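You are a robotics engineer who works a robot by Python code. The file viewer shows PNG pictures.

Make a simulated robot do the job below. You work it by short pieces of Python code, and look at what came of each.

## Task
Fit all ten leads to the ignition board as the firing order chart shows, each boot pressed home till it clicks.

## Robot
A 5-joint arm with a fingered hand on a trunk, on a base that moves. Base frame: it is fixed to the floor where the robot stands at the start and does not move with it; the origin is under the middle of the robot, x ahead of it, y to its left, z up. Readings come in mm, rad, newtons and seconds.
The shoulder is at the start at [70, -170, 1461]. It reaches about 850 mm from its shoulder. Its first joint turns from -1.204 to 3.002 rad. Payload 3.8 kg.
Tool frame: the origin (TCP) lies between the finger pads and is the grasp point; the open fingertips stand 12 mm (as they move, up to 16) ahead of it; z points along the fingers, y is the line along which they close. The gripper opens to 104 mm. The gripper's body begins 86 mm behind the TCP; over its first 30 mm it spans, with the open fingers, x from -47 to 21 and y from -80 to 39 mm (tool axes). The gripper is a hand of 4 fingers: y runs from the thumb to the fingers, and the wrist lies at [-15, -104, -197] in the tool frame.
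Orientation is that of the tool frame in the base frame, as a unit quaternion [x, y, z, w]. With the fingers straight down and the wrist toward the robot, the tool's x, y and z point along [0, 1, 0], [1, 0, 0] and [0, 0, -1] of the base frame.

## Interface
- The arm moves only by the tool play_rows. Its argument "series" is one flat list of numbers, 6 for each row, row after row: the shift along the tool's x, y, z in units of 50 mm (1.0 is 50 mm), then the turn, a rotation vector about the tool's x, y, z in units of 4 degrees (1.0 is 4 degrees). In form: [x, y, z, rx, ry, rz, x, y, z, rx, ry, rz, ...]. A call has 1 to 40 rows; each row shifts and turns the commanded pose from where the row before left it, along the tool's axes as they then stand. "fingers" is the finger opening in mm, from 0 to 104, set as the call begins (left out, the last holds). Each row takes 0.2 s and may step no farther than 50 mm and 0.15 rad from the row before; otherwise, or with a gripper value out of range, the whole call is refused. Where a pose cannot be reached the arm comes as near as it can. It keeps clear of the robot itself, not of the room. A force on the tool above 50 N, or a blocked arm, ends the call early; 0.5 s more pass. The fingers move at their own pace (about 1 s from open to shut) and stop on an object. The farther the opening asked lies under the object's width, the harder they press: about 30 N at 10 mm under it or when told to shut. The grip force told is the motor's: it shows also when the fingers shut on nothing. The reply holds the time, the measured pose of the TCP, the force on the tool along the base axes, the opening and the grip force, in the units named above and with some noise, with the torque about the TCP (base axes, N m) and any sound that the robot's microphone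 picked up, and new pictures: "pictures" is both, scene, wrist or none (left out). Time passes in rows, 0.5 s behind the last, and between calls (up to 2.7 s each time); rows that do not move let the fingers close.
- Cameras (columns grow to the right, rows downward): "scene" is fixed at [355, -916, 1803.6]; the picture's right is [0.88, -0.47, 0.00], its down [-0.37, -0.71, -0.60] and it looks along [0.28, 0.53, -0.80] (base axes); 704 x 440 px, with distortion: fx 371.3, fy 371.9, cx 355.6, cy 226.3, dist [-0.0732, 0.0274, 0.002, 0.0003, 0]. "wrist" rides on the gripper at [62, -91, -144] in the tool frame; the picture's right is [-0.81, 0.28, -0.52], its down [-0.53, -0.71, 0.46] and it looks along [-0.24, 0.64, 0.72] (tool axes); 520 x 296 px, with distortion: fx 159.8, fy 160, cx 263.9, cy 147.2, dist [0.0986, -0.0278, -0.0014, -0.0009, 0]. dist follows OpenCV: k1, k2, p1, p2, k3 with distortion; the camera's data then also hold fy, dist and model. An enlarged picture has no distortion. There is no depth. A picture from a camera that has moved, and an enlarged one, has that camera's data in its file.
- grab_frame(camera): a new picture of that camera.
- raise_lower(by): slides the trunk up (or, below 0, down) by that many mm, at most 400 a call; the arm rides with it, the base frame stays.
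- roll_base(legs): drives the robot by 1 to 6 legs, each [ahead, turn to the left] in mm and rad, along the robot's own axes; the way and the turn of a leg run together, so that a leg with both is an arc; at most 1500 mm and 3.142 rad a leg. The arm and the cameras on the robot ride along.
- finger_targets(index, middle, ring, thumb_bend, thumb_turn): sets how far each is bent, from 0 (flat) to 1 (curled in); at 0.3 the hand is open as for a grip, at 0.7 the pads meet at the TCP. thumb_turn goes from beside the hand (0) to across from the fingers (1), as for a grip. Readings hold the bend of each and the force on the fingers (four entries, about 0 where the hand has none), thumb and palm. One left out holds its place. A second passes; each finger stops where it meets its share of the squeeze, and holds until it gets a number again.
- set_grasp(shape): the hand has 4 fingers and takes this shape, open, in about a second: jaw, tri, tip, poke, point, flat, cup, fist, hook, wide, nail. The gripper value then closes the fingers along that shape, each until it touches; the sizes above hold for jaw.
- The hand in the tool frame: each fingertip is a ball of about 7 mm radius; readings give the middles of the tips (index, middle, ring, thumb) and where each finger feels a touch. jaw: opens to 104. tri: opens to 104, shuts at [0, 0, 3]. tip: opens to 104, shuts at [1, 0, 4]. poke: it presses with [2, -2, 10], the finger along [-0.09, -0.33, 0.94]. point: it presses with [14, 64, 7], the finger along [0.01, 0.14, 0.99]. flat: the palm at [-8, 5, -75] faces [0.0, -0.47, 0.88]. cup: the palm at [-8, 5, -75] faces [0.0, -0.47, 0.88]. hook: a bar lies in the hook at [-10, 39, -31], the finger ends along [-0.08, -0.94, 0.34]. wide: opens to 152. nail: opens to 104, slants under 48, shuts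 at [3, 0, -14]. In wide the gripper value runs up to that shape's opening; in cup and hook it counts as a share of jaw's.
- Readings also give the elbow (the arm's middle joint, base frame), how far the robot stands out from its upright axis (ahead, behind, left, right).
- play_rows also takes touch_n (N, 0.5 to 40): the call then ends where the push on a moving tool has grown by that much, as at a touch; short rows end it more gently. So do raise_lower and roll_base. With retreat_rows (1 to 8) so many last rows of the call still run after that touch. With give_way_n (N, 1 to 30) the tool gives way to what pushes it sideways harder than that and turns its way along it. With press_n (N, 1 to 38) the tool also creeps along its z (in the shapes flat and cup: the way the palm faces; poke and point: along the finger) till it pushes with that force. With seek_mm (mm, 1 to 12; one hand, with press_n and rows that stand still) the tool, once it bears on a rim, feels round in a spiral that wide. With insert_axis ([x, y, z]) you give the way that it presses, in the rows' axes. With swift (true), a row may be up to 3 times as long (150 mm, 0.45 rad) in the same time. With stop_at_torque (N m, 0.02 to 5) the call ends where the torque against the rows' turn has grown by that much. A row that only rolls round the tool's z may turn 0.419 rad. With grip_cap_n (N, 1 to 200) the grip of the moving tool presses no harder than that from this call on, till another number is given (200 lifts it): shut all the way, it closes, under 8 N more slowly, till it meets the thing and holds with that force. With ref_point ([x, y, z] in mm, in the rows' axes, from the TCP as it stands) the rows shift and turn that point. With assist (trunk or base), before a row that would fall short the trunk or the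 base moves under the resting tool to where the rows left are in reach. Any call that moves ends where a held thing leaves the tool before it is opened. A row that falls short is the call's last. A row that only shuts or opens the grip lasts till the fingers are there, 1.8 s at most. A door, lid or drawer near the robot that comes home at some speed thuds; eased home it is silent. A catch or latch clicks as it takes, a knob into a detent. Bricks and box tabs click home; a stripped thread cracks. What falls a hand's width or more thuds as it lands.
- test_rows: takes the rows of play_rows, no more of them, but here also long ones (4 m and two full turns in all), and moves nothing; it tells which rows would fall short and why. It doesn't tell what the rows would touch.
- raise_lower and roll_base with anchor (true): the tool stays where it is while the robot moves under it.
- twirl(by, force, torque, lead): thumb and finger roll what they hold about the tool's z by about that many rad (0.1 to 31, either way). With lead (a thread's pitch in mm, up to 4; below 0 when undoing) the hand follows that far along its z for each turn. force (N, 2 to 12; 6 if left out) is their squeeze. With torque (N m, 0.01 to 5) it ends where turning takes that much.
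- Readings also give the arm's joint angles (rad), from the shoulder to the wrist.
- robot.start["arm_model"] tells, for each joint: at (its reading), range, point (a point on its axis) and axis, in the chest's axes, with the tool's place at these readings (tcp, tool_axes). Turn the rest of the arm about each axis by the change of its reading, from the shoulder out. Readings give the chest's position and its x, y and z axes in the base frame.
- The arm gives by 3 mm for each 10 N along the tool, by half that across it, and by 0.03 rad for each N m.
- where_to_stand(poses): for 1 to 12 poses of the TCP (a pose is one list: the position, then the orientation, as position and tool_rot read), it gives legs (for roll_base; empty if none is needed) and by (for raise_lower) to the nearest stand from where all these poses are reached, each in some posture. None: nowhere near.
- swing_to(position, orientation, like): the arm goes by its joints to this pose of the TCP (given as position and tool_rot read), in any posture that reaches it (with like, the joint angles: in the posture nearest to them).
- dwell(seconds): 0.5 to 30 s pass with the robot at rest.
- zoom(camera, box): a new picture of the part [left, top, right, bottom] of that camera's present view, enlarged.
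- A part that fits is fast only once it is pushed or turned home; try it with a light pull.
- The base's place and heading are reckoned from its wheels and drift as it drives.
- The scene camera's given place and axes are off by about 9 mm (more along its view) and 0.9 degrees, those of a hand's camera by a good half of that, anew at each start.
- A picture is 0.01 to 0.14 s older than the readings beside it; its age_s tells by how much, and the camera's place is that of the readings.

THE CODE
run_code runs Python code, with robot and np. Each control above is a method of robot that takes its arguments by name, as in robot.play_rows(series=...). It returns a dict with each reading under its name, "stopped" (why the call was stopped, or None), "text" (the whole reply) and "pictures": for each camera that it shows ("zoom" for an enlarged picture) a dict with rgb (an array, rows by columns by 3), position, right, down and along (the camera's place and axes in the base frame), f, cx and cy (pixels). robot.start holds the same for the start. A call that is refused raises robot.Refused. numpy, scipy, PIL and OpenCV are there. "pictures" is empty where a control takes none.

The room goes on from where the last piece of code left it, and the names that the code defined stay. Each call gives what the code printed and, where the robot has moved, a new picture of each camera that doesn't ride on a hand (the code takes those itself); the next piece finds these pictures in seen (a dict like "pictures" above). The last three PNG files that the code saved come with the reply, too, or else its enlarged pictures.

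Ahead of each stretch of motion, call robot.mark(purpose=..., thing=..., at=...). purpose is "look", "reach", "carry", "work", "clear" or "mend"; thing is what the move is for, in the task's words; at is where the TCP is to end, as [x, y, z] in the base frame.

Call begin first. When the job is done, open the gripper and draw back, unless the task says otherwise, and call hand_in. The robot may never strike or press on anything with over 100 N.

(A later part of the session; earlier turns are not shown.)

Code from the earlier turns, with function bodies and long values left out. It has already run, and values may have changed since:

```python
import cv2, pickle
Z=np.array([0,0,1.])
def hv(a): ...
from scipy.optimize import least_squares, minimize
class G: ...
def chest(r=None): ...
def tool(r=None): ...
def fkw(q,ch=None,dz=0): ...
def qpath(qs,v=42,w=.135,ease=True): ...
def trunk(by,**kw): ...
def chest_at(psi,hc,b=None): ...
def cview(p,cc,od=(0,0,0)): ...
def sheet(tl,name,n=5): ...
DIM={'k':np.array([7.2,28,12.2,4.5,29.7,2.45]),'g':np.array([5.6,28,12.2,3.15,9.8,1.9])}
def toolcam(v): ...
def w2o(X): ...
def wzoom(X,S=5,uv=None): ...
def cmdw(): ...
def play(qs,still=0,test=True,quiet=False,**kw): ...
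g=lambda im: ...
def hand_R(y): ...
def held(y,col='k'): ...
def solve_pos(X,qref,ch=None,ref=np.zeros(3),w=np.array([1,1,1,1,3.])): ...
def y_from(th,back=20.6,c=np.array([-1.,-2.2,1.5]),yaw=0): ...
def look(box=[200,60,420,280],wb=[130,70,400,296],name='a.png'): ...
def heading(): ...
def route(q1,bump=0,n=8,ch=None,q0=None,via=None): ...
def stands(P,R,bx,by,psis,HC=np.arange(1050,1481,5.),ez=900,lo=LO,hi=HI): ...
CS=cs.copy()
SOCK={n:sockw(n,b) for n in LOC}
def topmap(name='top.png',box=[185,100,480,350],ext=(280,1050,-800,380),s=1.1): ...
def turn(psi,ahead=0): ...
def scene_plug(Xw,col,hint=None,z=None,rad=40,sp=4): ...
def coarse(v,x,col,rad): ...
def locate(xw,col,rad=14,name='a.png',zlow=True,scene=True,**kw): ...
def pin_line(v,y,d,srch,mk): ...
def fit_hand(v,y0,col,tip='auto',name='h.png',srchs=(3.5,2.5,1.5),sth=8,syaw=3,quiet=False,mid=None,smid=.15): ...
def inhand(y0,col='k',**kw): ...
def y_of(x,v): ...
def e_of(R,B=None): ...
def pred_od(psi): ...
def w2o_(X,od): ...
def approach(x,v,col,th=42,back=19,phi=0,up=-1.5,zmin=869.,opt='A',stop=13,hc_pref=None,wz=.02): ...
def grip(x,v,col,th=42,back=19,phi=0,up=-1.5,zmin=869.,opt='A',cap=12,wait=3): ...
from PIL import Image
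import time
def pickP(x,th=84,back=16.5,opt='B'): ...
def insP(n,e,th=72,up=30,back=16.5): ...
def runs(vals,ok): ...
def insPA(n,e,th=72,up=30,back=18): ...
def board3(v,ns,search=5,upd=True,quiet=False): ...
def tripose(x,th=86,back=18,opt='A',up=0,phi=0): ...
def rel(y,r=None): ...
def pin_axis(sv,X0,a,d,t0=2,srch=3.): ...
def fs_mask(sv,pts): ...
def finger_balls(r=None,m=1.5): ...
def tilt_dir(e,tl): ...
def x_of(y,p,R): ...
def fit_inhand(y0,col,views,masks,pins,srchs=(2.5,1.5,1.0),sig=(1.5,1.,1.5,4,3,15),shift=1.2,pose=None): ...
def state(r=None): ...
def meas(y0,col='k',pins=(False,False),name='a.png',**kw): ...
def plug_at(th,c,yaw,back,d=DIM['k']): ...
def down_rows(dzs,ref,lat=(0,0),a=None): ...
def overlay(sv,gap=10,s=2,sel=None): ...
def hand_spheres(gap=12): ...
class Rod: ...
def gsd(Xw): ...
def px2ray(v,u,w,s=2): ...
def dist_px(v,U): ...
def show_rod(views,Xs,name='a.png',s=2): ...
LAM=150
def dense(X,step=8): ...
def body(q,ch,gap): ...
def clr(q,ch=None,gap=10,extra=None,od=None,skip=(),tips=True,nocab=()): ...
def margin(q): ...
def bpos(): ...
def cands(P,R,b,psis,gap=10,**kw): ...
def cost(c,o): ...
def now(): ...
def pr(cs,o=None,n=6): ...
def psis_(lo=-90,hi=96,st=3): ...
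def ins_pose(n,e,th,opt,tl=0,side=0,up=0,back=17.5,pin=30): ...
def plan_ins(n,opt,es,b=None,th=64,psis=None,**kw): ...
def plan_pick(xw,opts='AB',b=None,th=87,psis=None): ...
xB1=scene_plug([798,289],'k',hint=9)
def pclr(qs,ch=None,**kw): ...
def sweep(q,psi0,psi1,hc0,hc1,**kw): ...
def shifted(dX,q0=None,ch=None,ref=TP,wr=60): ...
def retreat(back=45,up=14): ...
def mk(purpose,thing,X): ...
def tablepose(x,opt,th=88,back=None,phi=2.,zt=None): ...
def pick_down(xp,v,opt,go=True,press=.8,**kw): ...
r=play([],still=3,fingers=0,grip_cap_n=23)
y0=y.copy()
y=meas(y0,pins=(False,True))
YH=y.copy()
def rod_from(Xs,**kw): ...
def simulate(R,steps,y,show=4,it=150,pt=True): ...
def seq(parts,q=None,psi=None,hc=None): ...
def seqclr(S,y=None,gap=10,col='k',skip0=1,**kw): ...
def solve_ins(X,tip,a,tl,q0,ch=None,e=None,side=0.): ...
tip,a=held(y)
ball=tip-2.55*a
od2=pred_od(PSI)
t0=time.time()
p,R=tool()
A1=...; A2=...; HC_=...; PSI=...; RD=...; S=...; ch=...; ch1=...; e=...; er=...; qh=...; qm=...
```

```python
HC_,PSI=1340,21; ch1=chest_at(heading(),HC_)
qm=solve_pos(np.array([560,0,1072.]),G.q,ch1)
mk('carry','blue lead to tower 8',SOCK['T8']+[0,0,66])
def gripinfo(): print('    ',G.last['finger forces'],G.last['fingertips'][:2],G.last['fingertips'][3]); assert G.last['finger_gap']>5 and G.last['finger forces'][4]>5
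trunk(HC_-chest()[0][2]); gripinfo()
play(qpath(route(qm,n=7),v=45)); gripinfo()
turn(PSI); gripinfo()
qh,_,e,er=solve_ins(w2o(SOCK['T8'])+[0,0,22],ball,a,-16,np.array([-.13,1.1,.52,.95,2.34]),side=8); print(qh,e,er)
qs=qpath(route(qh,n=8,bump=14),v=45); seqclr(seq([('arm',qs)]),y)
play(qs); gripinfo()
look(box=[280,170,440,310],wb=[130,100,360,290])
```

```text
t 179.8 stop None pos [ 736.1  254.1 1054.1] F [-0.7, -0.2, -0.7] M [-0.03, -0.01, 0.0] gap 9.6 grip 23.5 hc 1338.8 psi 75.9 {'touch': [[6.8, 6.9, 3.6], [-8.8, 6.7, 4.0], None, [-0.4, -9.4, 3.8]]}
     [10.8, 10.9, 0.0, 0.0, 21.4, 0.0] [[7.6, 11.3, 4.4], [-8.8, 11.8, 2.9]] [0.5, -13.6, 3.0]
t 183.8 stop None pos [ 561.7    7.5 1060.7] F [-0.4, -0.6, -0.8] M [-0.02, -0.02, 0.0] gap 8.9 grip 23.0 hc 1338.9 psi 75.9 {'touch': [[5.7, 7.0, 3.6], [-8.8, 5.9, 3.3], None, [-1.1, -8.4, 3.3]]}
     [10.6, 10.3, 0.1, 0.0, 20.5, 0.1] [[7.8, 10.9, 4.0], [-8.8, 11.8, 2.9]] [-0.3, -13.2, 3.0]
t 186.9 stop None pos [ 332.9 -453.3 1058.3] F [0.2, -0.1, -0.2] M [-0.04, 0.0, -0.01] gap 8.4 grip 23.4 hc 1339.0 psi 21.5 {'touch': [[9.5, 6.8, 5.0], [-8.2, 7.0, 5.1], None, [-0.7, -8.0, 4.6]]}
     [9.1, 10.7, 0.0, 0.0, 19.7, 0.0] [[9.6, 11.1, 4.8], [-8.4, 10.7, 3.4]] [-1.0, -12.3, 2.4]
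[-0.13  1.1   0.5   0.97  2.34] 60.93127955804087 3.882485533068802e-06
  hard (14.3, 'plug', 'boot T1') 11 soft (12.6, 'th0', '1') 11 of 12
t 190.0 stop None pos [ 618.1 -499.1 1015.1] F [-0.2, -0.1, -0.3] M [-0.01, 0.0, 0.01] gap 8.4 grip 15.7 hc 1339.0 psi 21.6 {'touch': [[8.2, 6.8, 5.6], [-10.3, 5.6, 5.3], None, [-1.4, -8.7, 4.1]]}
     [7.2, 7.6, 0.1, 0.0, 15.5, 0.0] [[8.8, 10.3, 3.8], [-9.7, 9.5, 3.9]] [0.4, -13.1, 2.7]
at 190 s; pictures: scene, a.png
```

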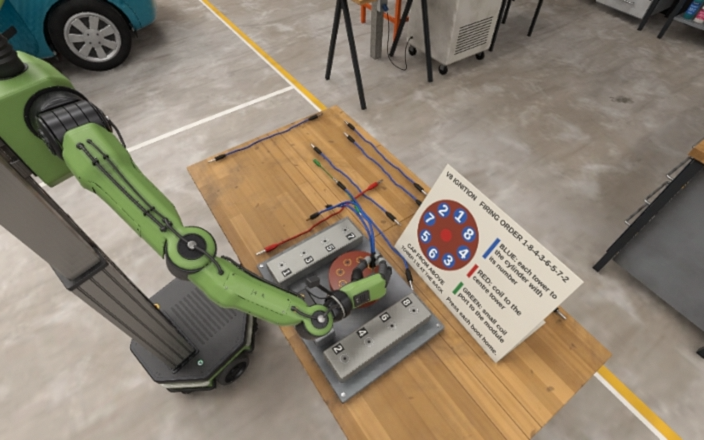

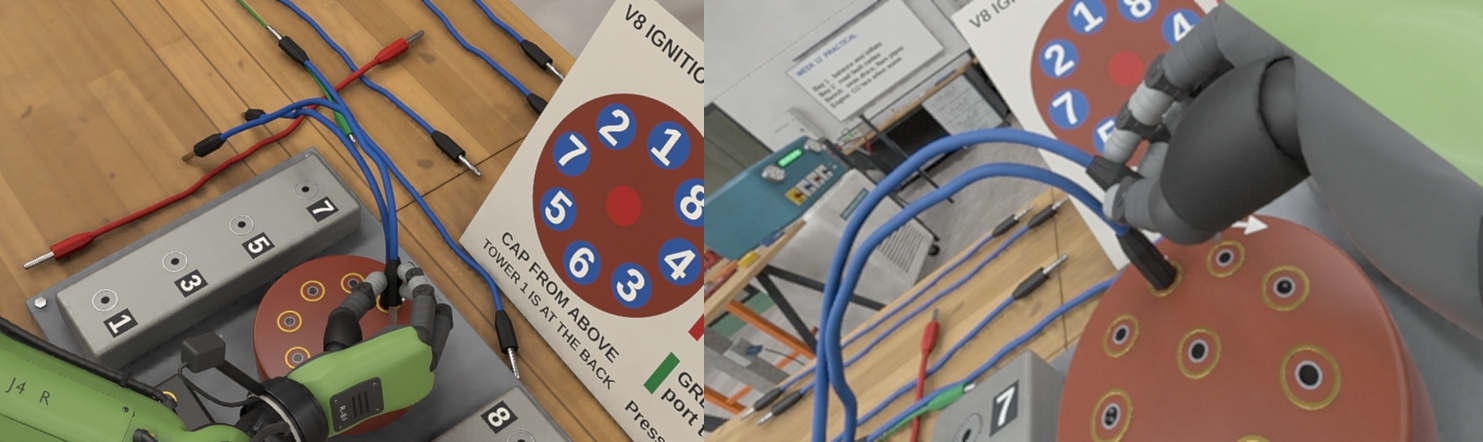

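```python
def sock_fix(n,names,aim=None,S=2.6,search=8):
    vb=wzoom(w2o(aim if aim is not None else np.mean([SOCK[k] for k in names],0)),S); G.vb=vb
    Bd,xb=board3(vb,names,search=search); pc,Rc=toolcam(vb); pm,Rm=cmdw(); return pm+Rm@(Rc.T@(Bd[n]-pc))
S=sock_fix('T8',['T8','T4','C','T2','T7','T3']); Image.fromarray(G.vb['rgb']).save('b.png'); print(G.od)
y=meas(YH+[0,0,1,3,0,0]); pm,Rm=cmdw(); tip,a=held(y); print('ball-S',pm+Rm@(tip-2.55*a)-S,'axis',Rm@a)
```

```text
board [ 0.3 -3.3 -0.7  0.9  0.2 -0.2] [('T8', 4743, 0.1), ('T4', 6593, 0.1), ('C', 8495, 0.1), ('T2', 5558, 0.0), ('T7', 7948, 0.0), ('T3', 13071, 0.0)]
[-0.52  1.89 -0.36]
in hand [-20.66  -2.41   2.23  98.12  -5.23  -4.32] [-0.71  0.1  -0.14] [67, 90] 0.26 tip [-50.04  -5.13  -1.97]
   index back 30.4 boot outward by 2.6 side 9.9
   middle back 12.1 boot outward by -0.1 side 10.8
   thumb back 19.9 boot outward by 2.5 side -12.5
ball-S [-7.88 -2.64 22.88] axis [-0.22 -0.42 -0.88]
at 190 s; pictures: b.png, a.png
```

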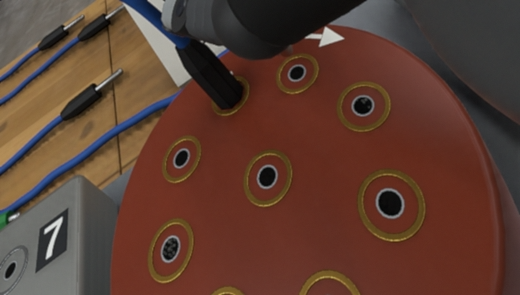

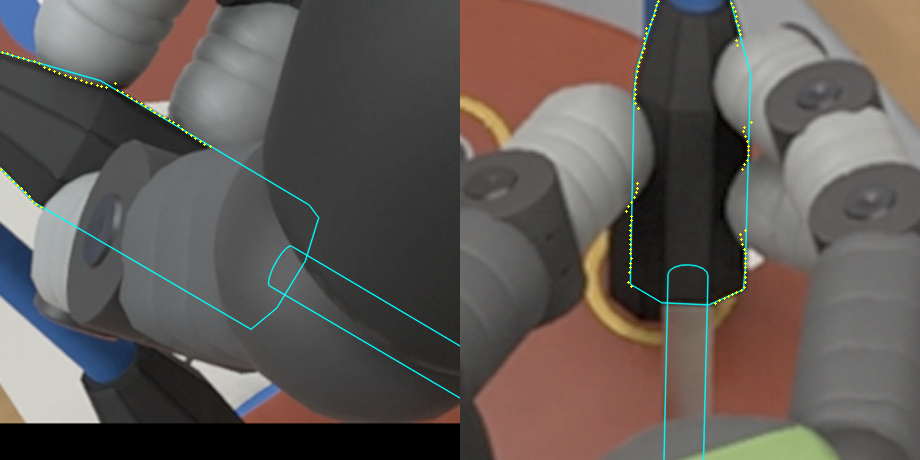

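```python
def ydims(col): return DIM['g' if col=='g' else 'k']
def y_turn(y,th,pivot):
    """the plug turned to th about its point `pivot` mm behind the front"""
    c=y[:3]-hand_R(y)[:,0]*pivot; y2=y.copy(); y2[3]=th; y2[:3]=c+hand_R(y2)[:,0]*pivot; return y2
def ballof(y,col='k'): d=ydims(col); a=hand_R(y)[:,0]; return y[:3]+a*(d[4]-d[5]),a
def entry_path(S,y,tl,col='k',side=0,deep=2.5,q=None):
    pm,Rm=cmdw(); bl,a=ballof(y,col); h0=(pm+Rm@bl-S)[2]; q=G.q if q is None else q; qs=[]
    for h in [x for x in (h0*.55+3,) if x>9]+[7,4,1.5,-.5,-deep]:
        q,_,e,er=solve_ins(S+[0,0,h],bl,a,tl,q,side=side); assert er<.05; qs.append(q)
    return qs
def upright_path(S,y,tl,th1,depth,q,col='k',side=0,n=6,d0=2.5,over=1.,pivot=None):
    qs=[]; pivot=pivot or (24 if y[3]>0 else 22)
    for t in np.arange(1,n+1)/n:
        y2=y_turn(y,y[3]+(th1-y[3])*t,pivot); bl,a=ballof(y2,col); q,_,e,er=solve_ins(S-[0,0,d0+(depth-d0)*(.45*t+.55*t*t)],bl,a,tl*(1-t)+over*t,q,side=side*(1-t)); assert er<.05; qs.append(q)
    return qs,y2
q1=entry_path(S,y,-18,side=3); q2,y2=upright_path(S,y,-18,79,10,q1[-1],side=3)
for q in q1+q2: print(q,round(e_of(fkw(q)[1])),fkw(q)[0].round(1),clr(q))
```

```text
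[0.11 0.99 0.22 1.13 2.3 ] 57 [ 620.8 -502.5 1010.3] ((13.4, 'th0', 'boot T1'), (11.4, 'th0', '1'))
[0.13 0.97 0.19 1.13 2.28] 55 [ 621.  -502.6 1001.7] ((9.6, 'th0', 'boot T1'), (10.8, 'th0', '1'))
[0.14 0.97 0.17 1.12 2.27] 55 [ 621.1 -502.6  998.7] ((9.1, 'th0', 'boot T1'), (11.0, 'th0', '1'))
[0.15 0.96 0.16 1.12 2.27] 54 [ 621.2 -502.7  996.2] ((9.0, 'th0', 'boot T1'), (10.9, 'th0', '1'))
[0.16 0.96 0.15 1.12 2.26] 54 [ 621.3 -502.7  994.2] ((8.9, 'th0', 'boot T1'), (11.0, 'th0', '1'))
[0.16 0.95 0.15 1.12 2.25] 53 [ 621.3 -502.7  992.2] ((8.8, 'th0', 'boot T1'), (11.3, 'th0', '1'))
[0.14 0.96 0.17 1.11 2.28] 53 [ 620.1 -505.2  992.4] ((11.5, 'th0', 'boot T1'), (13.9, 'th0', '1'))
[0.12 0.97 0.18 1.09 2.31] 52 [ 618.9 -507.7  992.1] ((14.2, 'th0', 'boot T1'), (16.5, 'th0', '1'))
[0.11 0.97 0.19 1.08 2.33] 51 [ 617.6 -510.1  991.5] ((15.9, 'ring2', 'cap'), (19.3, 'th0', '1'))
[0.1  0.98 0.2  1.08 2.35] 50 [ 616.2 -512.6  990.5] ((14.7, 'ring2', 'cap'), (22.2, 'th0', '1'))
[0.09 0.98 0.2  1.07 2.36] 49 [ 614.7 -515.   989.1] ((13.1, 'ring2', 'cap'), (25.0, 'th0', '1'))
[0.09 0.98 0.2  1.06 2.37] 48 [ 613.1 -517.4  987.3] ((11.4, 'ring2', 'cap'), (27.8, 'th0', '1'))
at 190 s; pictures: none, as the robot has not moved
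```

```python
for tl,side,th1 in ((-22,6,76),(-24,6,74),(-22,10,76)):
    q1=entry_path(S,y,tl,side=side); q2,y2=upright_path(S,y,tl,th1,10,q1[-1],side=side); print(tl,side)
    for q in (q1[0],q1[-1],q2[2],q2[-1]): print(q,round(e_of(fkw(q)[1])),fkw(q)[0].round(1),clr(q))
for b in (0,15,30):
    ch=(chest()[0]+b*hv(heading()),chest()[1]); bl,a=ballof(y); print(b,solve_ins(S,bl,a,-18,G.q,ch,side=3))
```

```text
-22 6
[0.1  1.   0.23 1.14 2.22] 60 [ 619.5 -498.3 1009.3] ((11.0, 'th0', 'boot T1'), (9.4, 'th0', '1'))
[0.15 0.96 0.17 1.13 2.17] 57 [ 620.2 -498.4  991.2] ((7.0, 'th0', 'boot T1'), (9.4, 'th0', '1'))
[0.06 0.99 0.26 1.05 2.3 ] 54 [ 617.3 -508.   991.5] ((15.6, 'th0', 'boot T1'), (18.4, 'th0', '1'))
[0.02 1.   0.28 1.01 2.38] 50 [ 613.2 -517.6  987.6] ((14.2, 'ring2', 'cap'), (28.3, 'th0', '1'))
-24 6
[0.06 1.01 0.29 1.11 2.21] 61 [ 620.1 -496.9 1008.8] ((9.9, 'th0', 'boot T1'), (8.3, 'th0', '1'))
[0.1  0.97 0.23 1.1  2.17] 58 [ 620.9 -497.1  990.7] ((6.1, 'th0', 'boot T1'), (8.4, 'th0', '1'))
[0.02 1.01 0.32 1.02 2.3 ] 55 [ 617.7 -507.3  991.6] ((15.2, 'th0', 'boot T1'), (17.9, 'th0', '1'))
[-0.02  1.02  0.34  0.98  2.38] 51 [ 613.2 -517.7  987.8] ((16.0, 'ring2', 'cap'), (28.6, 'th0', '1'))
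-22 10
[0.22 0.96 0.07 1.25 2.11] 61 [ 616.1 -496.7 1008.8] ((11.3, 'th0', 'boot T1'), (10.4, 'th0', '1'))
[ 0.29  0.92 -0.03  1.25  2.04] 57 [ 617.3 -496.6  990.7] ((5.8, 'wrist', 'mod'), (9.8, 'th0', '1'))
[0.1  0.98 0.21 1.1  2.25] 55 [ 615.7 -507.   991.4] ((15.5, 'th0', 'boot T1'), (18.6, 'th0', '1'))
[0.02 1.   0.28 1.01 2.38] 50 [ 613.2 -517.6  987.6] ((14.2, 'ring2', 'cap'), (28.3, 'th0', '1'))
0 (array([0.16, 0.96, 0.16, 1.12, 2.26]), np.float64(6.459952090556187e-14), np.float64(53.79614675106842), np.float64(2.9842256443757265e-06))
15 (array([0.15, 0.96, 0.12, 1.18, 2.27]), np.float64(-5.038014944310441e-14), np.float64(54.413336679862994), np.float64(2.984225622171266e-06))
30 (array([0.14, 0.97, 0.07, 1.23, 2.28]), np.float64(-1.1556563652839396e-14), np.float64(54.798956262058404), np.float64(2.9842255999668055e-06))
at 190 s; pictures: none, as the robot has not moved
```

```python
tl,side,th1=-22,-2,76
q1=entry_path(S,y,tl,side=side); q2,y2=upright_path(S,y,tl,th1,10,q1[-1],side=side)
for q in (q1[0],q1[-1],q2[2],q2[-1]): print(q,round(e_of(fkw(q)[1])),fkw(q)[0].round(1),clr(q))
assert min(q[2] for q in q1+q2)>.27
mk('work','blue lead into tower 8',SOCK['T8']+[0,0,19])
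ball,a=ballof(y)
r=play([(G.q+q1[0])/2]+q1,still=2,touch_n=3); state()
y=meas(y); pm,Rm=cmdw(); ball,a=ballof(y); print('ball-S',pm+Rm@ball-S,'axis',Rm@a)
```

```text
[-0.06  1.06  0.44  0.95  2.43] 54 [ 626.7 -502.7 1009.5] ((11.4, 'th0', 'boot T1'), (8.9, 'th0', '1'))
[-0.02  1.02  0.4   0.93  2.39] 51 [ 627.1 -503.1  991.5] ((6.5, 'th0', 'boot T1'), (9.1, 'th0', '1'))
[-0.01  1.02  0.35  0.97  2.39] 51 [ 620.4 -510.3  991.6] ((16.0, 'th0', 'boot T1'), (18.3, 'th0', '1'))
[0.02 1.   0.28 1.01 2.38] 50 [ 613.2 -517.6  987.6] ((14.2, 'ring2', 'cap'), (28.3, 'th0', '1'))
t 192.2 stop stopped in row 8: the held thing left the tool; the commanded pose is now the measured one pos [ 628.7 -500.2  992.1] F [-0.2, -0.8, -0.6] M [-0.02, -0.03, -0.02] gap 0.0 grip 12.0 hc 1339.0 psi 21.6 {'heard': 'thud', 'stopped in row 8': 'the held thing left the tool; the commanded pose is now the measured one'}
   ball-S [ 1.6  2.9 -1.9] axis [-0.26 -0.27 -0.93] tips [[9.3, 4.5, 3.8], [-8.9, 4.4, 4.1], [-25.5, -7.3, -55.4], [0.4, -5.3, 3.0]] [0.1, 0.0, 0.1, 0.0, 0.0, 0.1]
in hand [-20.21  -2.03   2.5   98.8   -6.75  -1.65] [ 0.49 -0.22  0.06] [9, 4] 1.79 tip [-49.46  -5.54  -2.02]
   index back 29.9 boot outward by 3.2 side 3.0
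   middle back 12.1 boot outward by 0.2 side 5.0
   thumb back 19.9 boot outward by 2.6 side -5.6
ball-S [ 1.32  3.26 -1.3 ] axis [-0.28 -0.26 -0.92]
at 193 s; pictures: scene, a.png
```

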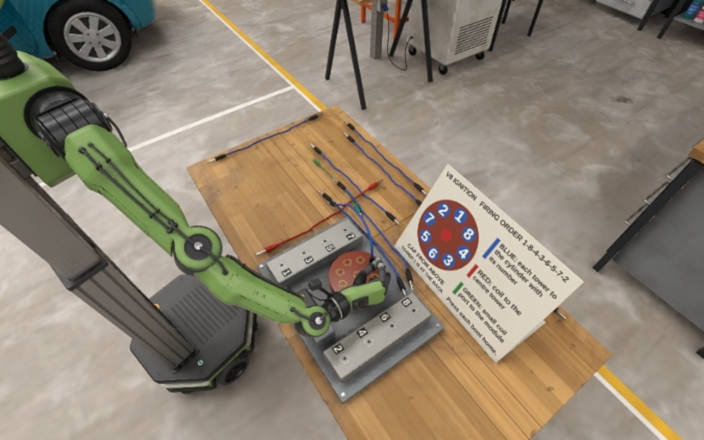

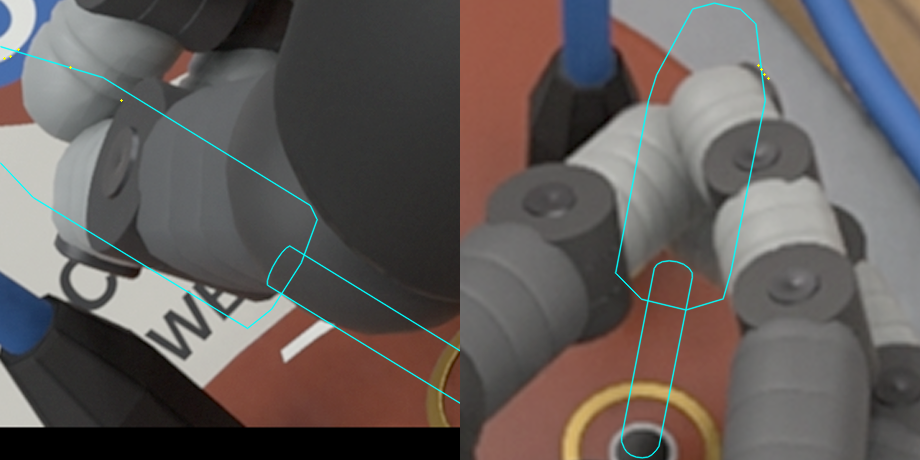

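```python
topmap(box=[185,100,500,360],ext=(280,1050,-800,380))
sv=cview(robot.zoom(camera='scene',box=[295,170,445,320])['pictures']['zoom'],CS); sv['cache']={}
Image.fromarray(cv2.resize(g(sv['rgb']),None,fx=1.6,fy=1.6,interpolation=cv2.INTER_CUBIC)).save('a.png'); print(sv['rgb'].shape)
for r in G.log[-9:]: print(r['time_s'],r['finger_gap'],r['finger_force'],r['finger forces'],r['touch'] if 'touch' in r else None,r['bend'])
```

```text
(442, 704, 3)
169.8 31.6 0.0 [0.0, 0.0, 0.0, 0.0, 0.0, 0.0] None [0.58, 0.58, 0.95, 0.58, 1.0]
172.4 31.6 0.2 [0.1, 0.0, 0.0, 0.1, 0.1, 0.1] None [0.58, 0.58, 0.95, 0.58, 1.0]
174.7 32.2 0.1 [0.0, 0.0, 0.1, 0.0, 1.1, 0.0] [None, None, None, [4.1, -27.4, 12.1]] [0.58, 0.58, 0.95, 0.57, 1.0]
177.1 9.1 23.3 [10.1, 10.4, 0.0, 0.0, 21.4, 0.1] [[7.6, 6.7, 4.2], [-8.7, 7.3, 4.0], None, [-0.7, -9.2, 3.9]] [0.67, 0.67, 1.0, 0.66, 1.0]
179.8 9.6 23.5 [10.8, 10.9, 0.0, 0.0, 21.4, 0.0] [[6.8, 6.9, 3.6], [-8.8, 6.7, 4.0], None, [-0.4, -9.4, 3.8]] [0.67, 0.67, 1.0, 0.65, 1.0]
183.8 8.9 23.0 [10.6, 10.3, 0.1, 0.0, 20.5, 0.1] [[5.7, 7.0, 3.6], [-8.8, 5.9, 3.3], None, [-1.1, -8.4, 3.3]] [0.67, 0.68, 1.0, 0.66, 1.0]
186.9 8.4 23.4 [9.1, 10.7, 0.0, 0.0, 19.7, 0.0] [[9.5, 6.8, 5.0], [-8.2, 7.0, 5.1], None, [-0.7, -8.0, 4.6]] [0.67, 0.67, 1.0, 0.66, 1.0]
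190.0 8.4 15.7 [7.2, 7.6, 0.1, 0.0, 15.5, 0.0] [[8.2, 6.8, 5.6], [-10.3, 5.6, 5.3], None, [-1.4, -8.7, 4.1]] [0.68, 0.68, 1.0, 0.66, 1.0]
192.2 0.0 12.0 [0.1, 0.0, 0.1, 0.0, 0.0, 0.1] None [0.7, 0.7, 0.96, 0.7, 1.0]
at 193 s; pictures: top.png, a.png
```

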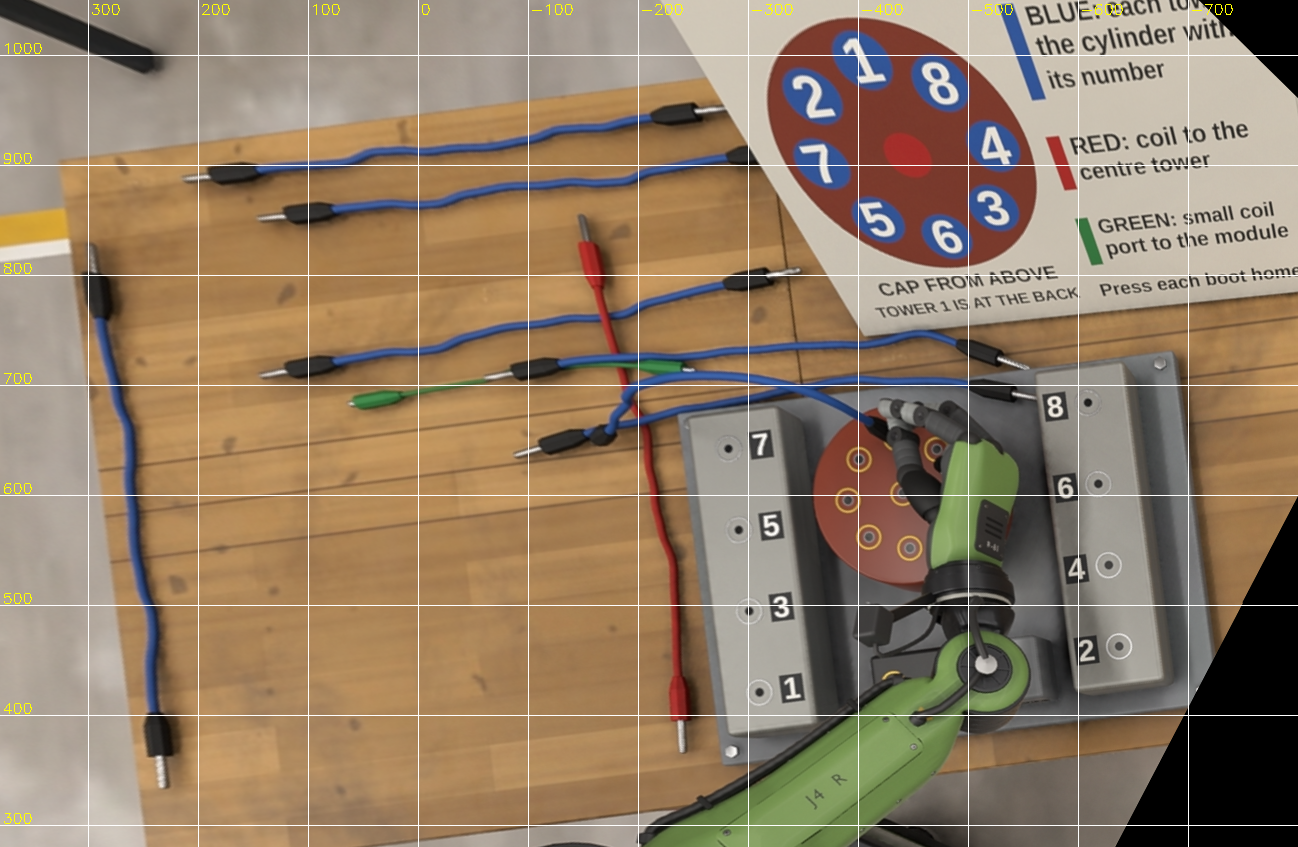

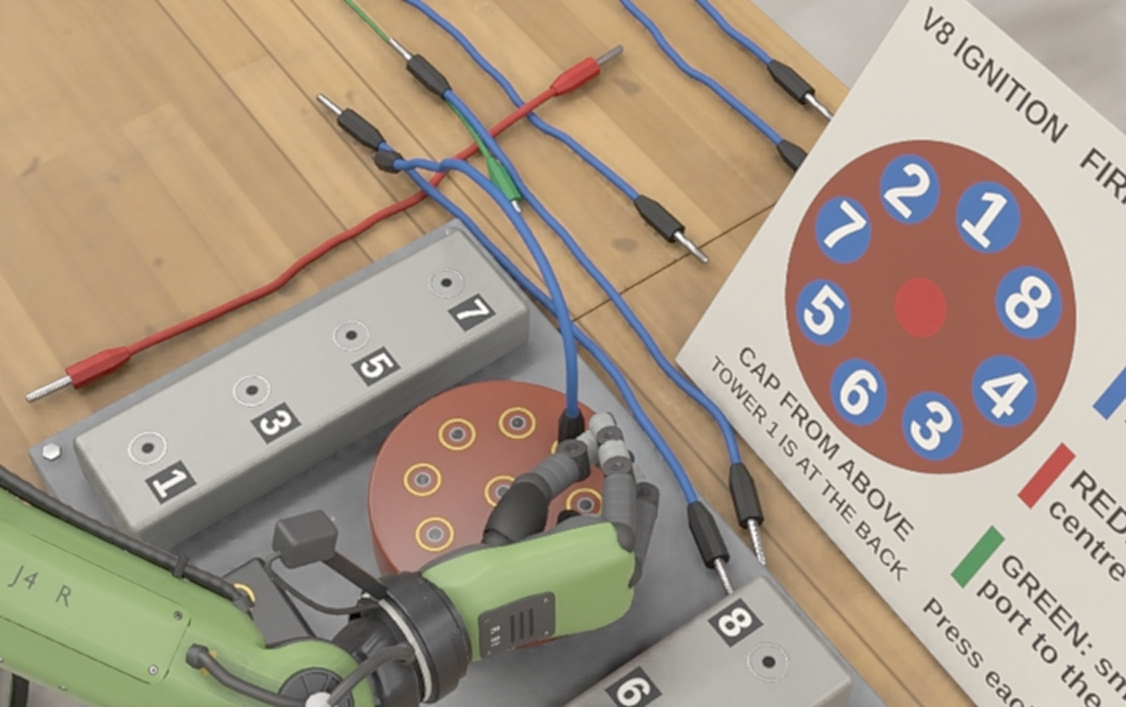

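```python
xB2=scene_plug([642,-115],'k',hint=105,rad=22); im1=G.sim; xB4=scene_plug([712,-85],'k',hint=100,rad=22); im2=G.sim
xB1n=scene_plug([363,230],'k',hint=184,rad=22); im3=G.sim; sheet([im1,im2,im3],'a.png')
def best_pair(A,B):
    bs=None
    for c in sorted(A,key=lambda c:cost(c,c))[:40]:
        for k in B:
            v=cost(k,c)+cost(c,c)
            if bs is None or v<bs[0]: bs=(v,c,k)
    return bs
def one(c): return '%s%s psi %.0f hc %.0f q %s %s %s'%(c.get('opt',''),' e %d'%c['e'] if 'e' in c else '',c['psi'],c['hc'],np.round(c['q'],2),c['hard'],c['soft'])
PSg=np.arange(-60,96,4.)
for b in ((0,0),(80,-100),(110,-200),(60,-250)):
    print('base',b); I={n:plan_ins(n,'B',range(-30,21,10),b=b,th=70,psis=PSg) for n in ('c8','c6','c4')}
    for nm,x,n in (('B2L',xB2,'c8'),('B4L',xB4,'c6'),('B1n',xB1n,'c4'),('B1f',xB1,'c4')):
        A=plan_pick(x,'B',b=b,psis=PSg,th=85); bs=best_pair(A,I[n]) if A and I[n] else None
        print('  ',nm,n,len(A),len(I[n]),'' if not bs else 'cost %.1f\n       %s\n       %s'%(bs[0],one(bs[1]),one(bs[2])))
```

```text
scene plug [ 643.81 -117.92  870.07  105.68    1.64    3.62] 1.22 (120, 0.16)
scene plug [711.35 -92.45 870.07 100.33   0.21   3.91] 1.26 (119, 0.24)
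scene plug [363.57 232.22 870.06 189.04  -2.75   2.65] 1.12 (147, 0.33)
base (0, 0)
   B2L c8 10 2 cost 3.9
       B psi 24 hc 1201 q [-0.96  2.34  1.75 -0.24  2.49] (20.6, 'mid0', 'table') (21.3, 'th0', '1')
       B e -30 psi 24 hc 1216 q [-0.22  1.31  0.45  0.85  0.02] (11.0, 'palm', 'cap') (73.5, 'palm', '1')
   B4L c6 6 9 cost 4.9
       B psi 72 hc 1416 q [-0.85  1.08  0.94  0.03  1.98] (20.1, 'mid0', 'table') (54.1, 'th1', '1')
       B e -30 psi 16 hc 1275 q [-0.23  1.21  0.65  0.79 -0.11] (12.7, 'idx3', 'cap') (110.1, 'mid3', '1')
   B1n c4 8 12 cost 3.9
       B psi 68 hc 1240 q [-0.89  1.9   2.21 -0.19  1.55] (18.6, 'mid0', 'table') (332.2, 'elbow', '1')
       B e -20 psi 8 hc 1229 q [-0.33  1.33  0.76  0.99 -0.08] (20.8, 'idx3', 'mod') (159.3, 'mid2', '1')
   B1f c4 0 12 
base (80, -100)
   B2L c8 6 23 cost 3.3
       B psi 0 hc 1327 q [ 0.3  -0.22  1.56 -1.24 -0.26] (20.5, 'mid0', 'table') (21.2, 'th0', '1')
       B e -30 psi 8 hc 1304 q [-0.28  1.12  1.29  0.3  -0.24] (10.8, 'palm', 'cap') (73.4, 'palm', '1')
   B4L c6 5 31 cost 1.8
       B psi 4 hc 1431 q [ 0.52 -0.13  0.85 -0.73 -0.05] (19.9, 'mid0', 'table') (54.0, 'th1', '1')
       B e -30 psi 4 hc 1358 q [-0.33  1.01  1.26  0.41 -0.37] (12.7, 'idx3', 'cap') (110.1, 'mid3', '1')
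   B1n c4 3 37 cost 5.1
       B psi 84 hc 1231 q [-0.88  1.88  2.31 -0.47  1.76] (18.6, 'mid0', 'table') (336.9, 'elbow', '1')
       B e 10 psi 4 hc 1225 q [-0.52  1.42  0.92  1.4  -0.26] (35.1, 'idx2', 'mod') (176.0, 'mid1', '1')
   B1f c4 0 37 
base (110, -200)
   B2L c8 6 38 cost 2.6
       B psi 32 hc 1431 q [ 0.    0.15  1.58 -0.95  0.35] (20.6, 'mid0', 'table') (21.2, 'th0', '1')
       B e -20 psi 16 hc 1447 q [-0.32  0.82  1.04  0.59 -0.55] (15.4, 'idx3', 'cap') (86.8, 'palm', '1')
   B4L c6 3 41 cost 2.5
       B psi 36 hc 1433 q [ 0.17  0.22  1.35 -0.9   0.51] (20.0, 'mid0', 'table') (54.1, 'th1', '1')
       B e -30 psi 4 hc 1431 q [-0.36  0.74  1.39  0.29 -0.64] (12.7, 'idx3', 'cap') (110.1, 'mid3', '1')
   B1n c4 3 46 cost 5.5
       B psi 88 hc 1166 q [-0.76  2.26  2.23 -0.37  2.2 ] (18.6, 'mid0', 'table') (363.4, 'fore2', '1')
       B e -30 psi -16 hc 1165 q [-0.37  1.42  2.18 -0.19 -0.08] (23.3, 'idx3', 'mod') (154.0, 'mid2', '1')
   B1f c4 0 46 
base (60, -250)
   B2L c8 5 35 cost 2.4
       B psi 40 hc 1455 q [ 0.13  0.23  1.32 -0.84  0.49] (20.6, 'mid0', 'table') (21.2, 'th0', '1')
       B e -20 psi 20 hc 1450 q [-0.26  0.78  1.06  0.49 -0.57] (15.3, 'idx3', 'cap') (86.8, 'palm', '1')
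   B4L c6 3 43 cost 2.4
       B psi 36 hc 1325 q [ 0.39  0.21  1.42 -1.19  0.46] (20.0, 'mid0', 'table') (54.1, 'th1', '1')
       B e -30 psi 4 hc 1329 q [-0.34  0.87  1.78 -0.11 -0.51] (12.7, 'idx3', 'cap') (110.1, 'mid3', '1')
   B1n c4 3 45 cost 5.3
       B psi 92 hc 1196 q [-0.82  2.12  1.96 -0.17  2.11] (18.6, 'mid0', 'table') (344.9, 'elbow', '1')
       B e -10 psi -8 hc 1194 q [-0.44  1.44  1.97  0.22 -0.15] (23.5, 'idx3', 'mod') (165.7, 'mid2', '1')
   B1f c4 0 45
at 193 s; pictures: a.png
```

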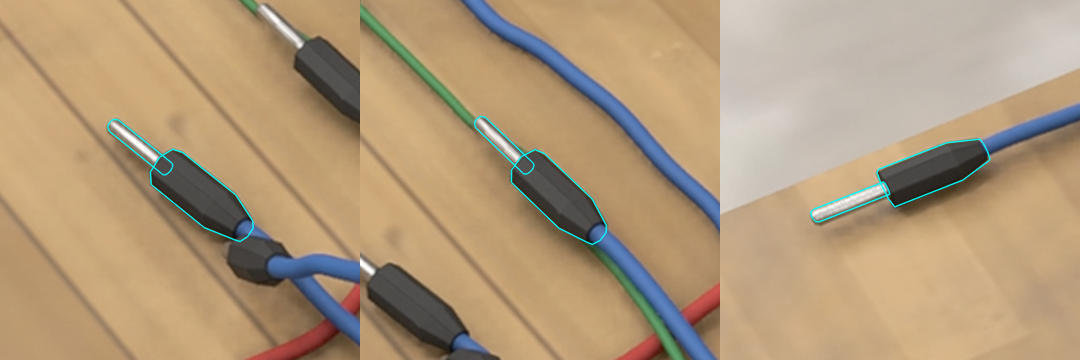

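```python
def ynom(opt,th=85,back=17): return y_from(th if opt=='A' else -th,back,c=np.array([0,-1.8,3.2]))
def ins_at(n,opt,ch,q0s,th=85,tl=-12,side=0,thf=70,col='k',od=np.zeros(3),gap=12):
    """entry and home poses at a given stand; returns the best by clearance"""
    y=ynom(opt,th); bl,a=ballof(y,col); y2=y_turn(y,np.sign(y[3])*thf,20); a2=hand_R(y2)[:,0]; Sx=w2o_(SOCK[n],od); best=None
    own='cap' if n[0] in 'TC' else {'c1':'bankL','c3':'bankL','c5':'bankL','c7':'bankL','mod':'mod','coil':'coil','coilS':'coil'}.get(n,'bankR')
    for q0 in q0s:
        q,_,e,er=solve_ins(Sx,bl,a,tl,np.array(q0,float),ch,side=side)
        if er>.05 or margin(q)<.1: continue
        q2,_,e2,er=solve_ins(Sx,y2[:3],a2,0,q,ch)
        if er>.05 or margin(q2)<.1: continue
        h1,s1=clr(q,ch,gap,od=od); h2,s2=clr(q2,ch,gap,od=od,skip=(own,'boot '+n))
        c=dict(q=q,q2=q2,e=round(e),e2=round(e2),hard=min(h1,h2),soft=min(s1,s2),m=min(margin(q),margin(q2)))
        if best is None or c['hard'][0]>best['hard'][0]+1: best=c
    return best
QB=[[-.3,.9,1.2,.4,-.4]]; QA=[[-.2,1.1,.8,.5,2.4]]
def scan_pair(xw,opt,n,bs,psis,th=85,top=8,erange=(-180,180),**kw):
    out=[]
    for b in bs:
        for c in plan_pick(xw,opt,b=b,psis=psis,th=th):
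            if c['m']<.15 or c['hard'][0]<8: continue
            k=ins_at(n,opt,chest_at(c['psi'],c['hc'],np.array(b,float)),QB if opt=='B' else QA,th=th,**kw)
            if k and erange[0]<=k['e2']<=erange[1]: c['k']=k; out.append(c)
    out.sort(key=lambda c:-(min(c['k']['hard'][0],20)+20*min(c['m'],c['k']['m'],.4)+.3*min(c['k']['soft'][0],20)))
    for c in out[:top]: k=c['k']; print('  b',c['b'],'psi %.0f hc %.0f'%(c['psi'],c['hc']),c['q'],'| e',k['e'],k['e2'],k['q'],k['hard'],k['soft'])
    return out
bs=[(x,y_) for x in (40,110) for y_ in (-100,-200,-300,-400,-480)]
PSg=np.arange(-40,96,3.)
for nm,x,n in (('B2L',xB2,'c8'),('B4L',xB4,'c6')):
    print(nm,n); o=scan_pair(x,'B',n,bs,PSg,side=-15,top=14,erange=(-30,40))
for b in bs:
    xt=np.array([690,-900,900,-85,40,0.]); print(b,'right tail A',len(plan_pick(np.r_[xt[:2],870,-85,0,0],'A',b=b,psis=np.arange(-90,96,3.))),end='; ')
```

```text
B2L c8
B4L c6
  b [ 110 -100] psi 8 hc 1367 [ 0.34 -0.1   1.37 -1.07 -0.01] | e -27 -18 [-0.19  0.94  0.68  1.2  -0.28] (-7.0, 'cam', 'bankR') (116.5, 'ring3', '1')
(40, -100) right tail A 0; (40, -200) right tail A 0; (40, -300) right tail A 0; (40, -400) right tail A 16; (40, -480) right tail A 15; (110, -100) right tail A 0; (110, -200) right tail A 0; (110, -300) right tail A 10; (110, -400) right tail A 16; (110, -480) right tail A 16;
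at 193 s; pictures: none, as the robot has not moved
```

```python
QB=[[-.3,.9,1.2,.4,-.4],[-.5,1.3,1.,1.2,-.2]]
for tl,side in ((-18,-8),(-20,0)):
  for nm,x,n in (('B2L',xB2,'c8'),('B4L',xB4,'c6')):
    print(tl,side,nm,n); o=scan_pair(x,'B',n,[(x_,y_) for x_ in (40,110) for y_ in (-200,-300,-400)],np.arange(-20,96,3.),tl=tl,side=side,thf=66,top=6,erange=(-60,60))
print([(c['psi'],round(c['hc'])) for c in plan_pick(xB2,'B',b=(110,-400),psis=np.arange(-20,130,3.),th=85)])
print([(c['psi'],round(c['hc'])) for c in plan_pick(xB2,'B',b=(110,-300),psis=np.arange(-20,130,3.),th=85)])
for c in plan_ins('c8','B',(-10,0,10,20),b=(110,-400),th=68,psis=np.arange(-20,96,12.)): print(one(c))
```

```text
-18 -8 B2L c8
  b [ 110 -200] psi 28 hc 1342 [ 0.06  0.1   1.84 -1.26  0.26] | e 7 14 [-0.44  1.11  0.54  1.48 -0.23] (29.8, 'idx0', 'bankR') (112.4, 'mid2', '1')
  b [  40 -300] psi 40 hc 1311 [ 0.28  0.22  1.64 -1.31  0.45] | e 21 29 [-0.44  1.15  0.43  1.63 -0.19] (29.8, 'idx0', 'bankR') (120.5, 'mid2', '1')
-18 -8 B4L c6
  b [  40 -200] psi 25 hc 1284 [ 0.52  0.09  1.38 -1.26  0.27] | e 12 20 [-0.45  1.24  0.61  1.55 -0.15] (29.8, 'idx0', 'bankR') (133.1, 'mid2', '1')
  b [ 110 -200] psi 31 hc 1330 [ 0.24  0.16  1.64 -1.25  0.4 ] | e 17 25 [-0.55  1.09  0.35  1.83 -0.32] (29.8, 'idx0', 'bankR') (134.5, 'mid1', '1')
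  b [  40 -200] psi 28 hc 1433 [ 0.5   0.12  0.87 -0.74  0.31] | e -11 -5 [-0.28  0.9   0.42  1.27 -0.32] (15.1, 'cam', 'bankR') (122.5, 'mid2', '1')
-20 0 B2L c8
  b [ 110 -200] psi 28 hc 1342 [ 0.06  0.1   1.84 -1.26  0.26] | e 16 14 [-0.58  1.2   0.7   1.37 -0.32] (27.5, 'idx0', 'bankR') (108.0, 'mid2', '1')
  b [  40 -300] psi 40 hc 1311 [ 0.28  0.22  1.64 -1.31  0.45] | e 32 29 [-0.59  1.24  0.58  1.54 -0.31] (27.5, 'idx0', 'bankR') (112.1, 'mid2', '1')
  b [ 110 -200] psi 31 hc 1417 [ 0.01  0.14  1.63 -1.    0.33] | e 4 1 [-0.49  1.01  0.59  1.23 -0.38] (27.5, 'idx0', 'bankR') (106.0, 'mid2', '1')
  b [  40 -300] psi 43 hc 1378 [ 0.22  0.26  1.48 -1.09  0.52] | e 21 18 [-0.52  1.08  0.49  1.41 -0.35] (27.5, 'idx0', 'bankR') (109.0, 'mid2', '1')
  b [  40 -400] psi 55 hc 1309 [ 0.29  0.36  1.57 -1.33  0.7 ] | e 53 48 [-0.7   1.19  0.4   1.83 -0.45] (27.5, 'idx0', 'bankR') (119.4, 'mid1', '1')
-20 0 B4L c6
  b [  40 -200] psi 25 hc 1284 [ 0.52  0.09  1.38 -1.26  0.27] | e 23 20 [-0.59  1.33  0.72  1.48 -0.27] (27.5, 'idx0', 'bankR') (125.8, 'mid1', '1')
  b [  40 -200] psi 28 hc 1433 [ 0.5   0.12  0.87 -0.74  0.31] | e -3 -5 [-0.45  0.98  0.67  1.07 -0.38] (27.5, 'idx0', 'bankR') (116.4, 'mid2', '1')
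  b [ 110 -200] psi 31 hc 1330 [ 0.24  0.16  1.64 -1.25  0.4 ] | e 30 25 [-0.73  1.18  0.54  1.72 -0.48] (27.5, 'idx0', 'bankR') (127.1, 'mid1', '1')
  b [  40 -300] psi 43 hc 1332 [ 0.44  0.28  1.29 -1.14  0.56] | e 42 37 [-0.74  1.17  0.5   1.75 -0.49] (27.5, 'idx0', 'bankR') (129.3, 'mid1', '1')
  b [  40 -400] psi 58 hc 1345 [ 0.45  0.41  1.16 -1.09  0.78] | e 60 53 [-0.88  1.09  0.48  1.87 -0.66] (27.5, 'idx0', 'bankR') (132.9, 'mid0', '1')
  b [ 110 -200] psi 34 hc 1401 [ 0.18  0.2   1.45 -1.01  0.47] | e 16 12 [-0.62  1.    0.42  1.59 -0.48] (27.5, 'idx0', 'bankR') (123.2, 'mid2', '1')
[(np.float64(61.0), 1286), (np.float64(64.0), 1330), (np.float64(67.0), 1363), (np.float64(70.0), 1389), (np.float64(73.0), 1411), (np.float64(76.0), 1429), (np.float64(79.0), 1444), (np.float64(82.0), 1456), (np.float64(85.0), 1466), (np.float64(88.0), 1474), (np.float64(91.0), 1480), (np.float64(106.0), 1478), (np.float64(109.0), 1467)]
[(np.float64(46.0), 1275), (np.float64(49.0), 1325), (np.float64(52.0), 1359), (np.float64(55.0), 1384), (np.float64(58.0), 1402), (np.float64(61.0), 1417), (np.float64(64.0), 1427), (np.float64(67.0), 1434), (np.float64(70.0), 1438), (np.float64(73.0), 1440), (np.float64(76.0), 1438), (np.float64(79.0), 1433), (np.float64(82.0), 1423), (np.float64(85.0), 1398)]
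B e -10 psi 16 hc 1333 q [-0.48  0.91  1.91 -0.06 -0.51] (21.8, 'idx3', 'cap') (98.3, 'mid3', '1')
B e 0 psi 16 hc 1311 q [-0.54  1.09  1.87  0.13 -0.41] (30.2, 'idx3', 'cap') (106.9, 'mid2', '1')
B e 0 psi 28 hc 1464 q [-0.51  0.75  1.33  0.51 -0.65] (30.2, 'idx3', 'cap') (106.9, 'mid2', '1')
B e 10 psi 16 hc 1292 q [-0.57  1.24  1.81  0.35 -0.34] (40.3, 'idx3', 'cap') (111.9, 'ring3', '1')
B e 10 psi 28 hc 1419 q [-0.6   0.93  1.4   0.62 -0.57] (40.3, 'idx3', 'cap') (111.9, 'ring3', '1')
B e 20 psi 16 hc 1267 q [-0.58  1.37  1.73  0.57 -0.3 ] (46.4, 'mid2', 'cap') (117.0, 'mid2', '1')
B e 20 psi 28 hc 1382 q [-0.66  1.08  1.39  0.77 -0.51] (46.4, 'mid2', 'cap') (116.9, 'mid2', '1')
B e 20 psi 40 hc 1464 q [-0.61  0.86  0.96  1.03 -0.63] (46.3, 'mid2', 'cap') (116.9, 'mid2', '1')
at 193 s; pictures: none, as the robot has not moved
```

```python
PSg=np.arange(-70,121,3.); es=np.arange(-120,136,15)
for b in ((110,-290),(50,-330),(110,-360)):
    print('base',b)
    for n in ('c8','c4','c2','T8','T2','T4','C','T7','T6','c7','c5','c3','c1','coil','mod'):
        print('  %-5s'%n,*[ '%s %s'%(opt,runs(es,[len(stands(*ins_pose(n,e,62,opt,up=-15),*b,PSg,ez=930))>0 for e in es])) for opt in 'AB'])
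    print('  picks',{nm:[opt for opt in 'AB' if len(stands(*pickP([x,y_,870,h],86,17,opt),*b,PSg,ez=930))] for nm,(x,y_,h) in dict(B2L=(644,-118,106),B4L=(711,-92,100),B1n=(363,232,189),B5R=(799,-320,-79),B6R=(910,-315,-82),B7R=(948,-250,-85),B6L=(854,111,97),redn=(397,-240,190),redf=(828,-160,11),grL=(686,54,98),grR=(727,-242,-84),B8L=(968,-359,90),B8R=(1027,-794,-85),t8=(700,-900,-85),t4=(540,-920,-85),t2=(480,-930,-85),tl=(520,-50,97)).items()})
```

```text
base (110, -290)
  c8    A [(-75, -75), (-45, 120)] B [(-120, 45)]
  c4    A [(-45, -45), (30, 135)] B [(-120, -120), (-30, 60)]
  c2    A [(-45, -45), (0, 135)] B [(-120, -120), (-45, 75)]
  T8    A [(60, 135)] B [(-90, -90), (-45, 90)]
  T2    A [(-15, -15), (60, 135)] B [(-90, -90), (-30, 90)]
  T4    A [(45, 135)] B [(-30, 90)]
  C     A [(30, 30), (60, 135)] B [(-45, -45), (-15, 90)]
  T7    A [(60, 135)] B [(-15, 105)]
  T6    A [(45, 135)] B [(-30, 105)]
  c7    A [(0, 0), (45, 135)] B [(-75, -75), (-15, 120)]
  c5    A [(45, 135)] B [(-30, -30), (0, 120)]
  c3    A [(45, 135)] B [(0, 120)]
  c1    A [(45, 135)] B [(0, 0), (60, 120)]
  coil  A [(45, 135)] B [(-45, 15), (45, 90)]
  mod   A [(15, 135)] B [(-60, 75)]
  picks {'B2L': ['B'], 'B4L': ['B'], 'B1n': ['B'], 'B5R': ['A'], 'B6R': ['A'], 'B7R': ['A'], 'B6L': ['B'], 'redn': [], 'redf': ['A', 'B'], 'grL': ['B'], 'grR': ['A'], 'B8L': [], 'B8R': [], 't8': ['A'], 't4': ['A'], 't2': ['A', 'B'], 'tl': ['A', 'B']}
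base (50, -330)
  c8    A [(-75, 120)] B [(-120, 45)]
  c4    A [(-30, -30), (15, 135)] B [(-120, -105), (-60, 75)]
  c2    A [(30, 135)] B [(-60, -60), (-30, 75)]
  T8    A [(-15, -15), (45, 135)] B [(-105, -60), (-30, 75)]
  T2    A [(-15, -15), (45, 135)] B [(-90, -75), (-30, -30), (0, 90)]
  T4    A [(-15, -15), (30, 135)] B [(-90, -90), (-45, 75)]
  C     A [(-15, -15), (30, 135)] B [(-90, -90), (-30, 90)]
  T7    A [(60, 135)] B [(-15, 105)]
  T6    A [(30, 135)] B [(-90, -90), (-30, 105)]
  c7    A [(0, 0), (60, 135)] B [(-75, -60), (-15, 105)]
  c5    A [(0, 0), (60, 135)] B [(-75, -75), (-15, 120)]
  c3    A [(45, 45), (75, 135)] B [(0, 120)]
  c1    A [(45, 45), (75, 135)] B [(-15, 120)]
  coil  A [(30, 135)] B [(-15, 105)]
  mod   A [(-30, -30), (15, 15), (45, 135)] B [(-30, 90)]
  picks {'B2L': ['B'], 'B4L': ['B'], 'B1n': ['B'], 'B5R': ['A'], 'B6R': [], 'B7R': [], 'B6L': [], 'redn': ['B'], 'redf': ['A', 'B'], 'grL': ['B'], 'grR': ['A'], 'B8L': [], 'B8R': [], 't8': ['A'], 't4': ['A'], 't2': ['A'], 'tl': ['B']}
base (110, -360)
  c8    A [(-45, -15), (30, 135)] B [(-120, -75), (-45, 60)]
  c4    A [(15, 135)] B [(-105, -105), (-30, 90)]
  c2    A [(30, 135)] B [(-60, 75)]
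  T8    A [(-15, -15), (45, 135)] B [(-90, -90), (-30, 90)]
  T2    A [(60, 135)] B [(-30, 105)]
  T4    A [(30, 135)] B [(-90, -90), (-15, 90)]
  C     A [(45, 135)] B [(-15, 105)]
  T7    A [(60, 135)] B [(-15, 105)]
  T6    A [(30, 30), (60, 135)] B [(-15, 105)]
  c7    A [(75, 135)] B [(-75, -75), (0, 120)]
  c5    A [(75, 135)] B [(-15, 120)]
  c3    A [(75, 135)] B [(-15, 120)]
  c1    A [(60, 135)] B [(-15, -15), (15, 15), (75, 120)]
  coil  A [(30, 135)] B [(-30, 0), (60, 105)]
  mod   A [(15, 15), (45, 135)] B [(-30, 90)]
  picks {'B2L': ['B'], 'B4L': ['B'], 'B1n': ['B'], 'B5R': ['A'], 'B6R': ['A'], 'B7R': ['A'], 'B6L': ['B'], 'redn': [], 'redf': ['A', 'B'], 'grL': ['B'], 'grR': ['A'], 'B8L': [], 'B8R': [], 't8': ['A'], 't4': ['A', 'B'], 't2': ['A', 'B'], 'tl': ['A', 'B']}
at 193 s; pictures: none, as the robot has not moved
```

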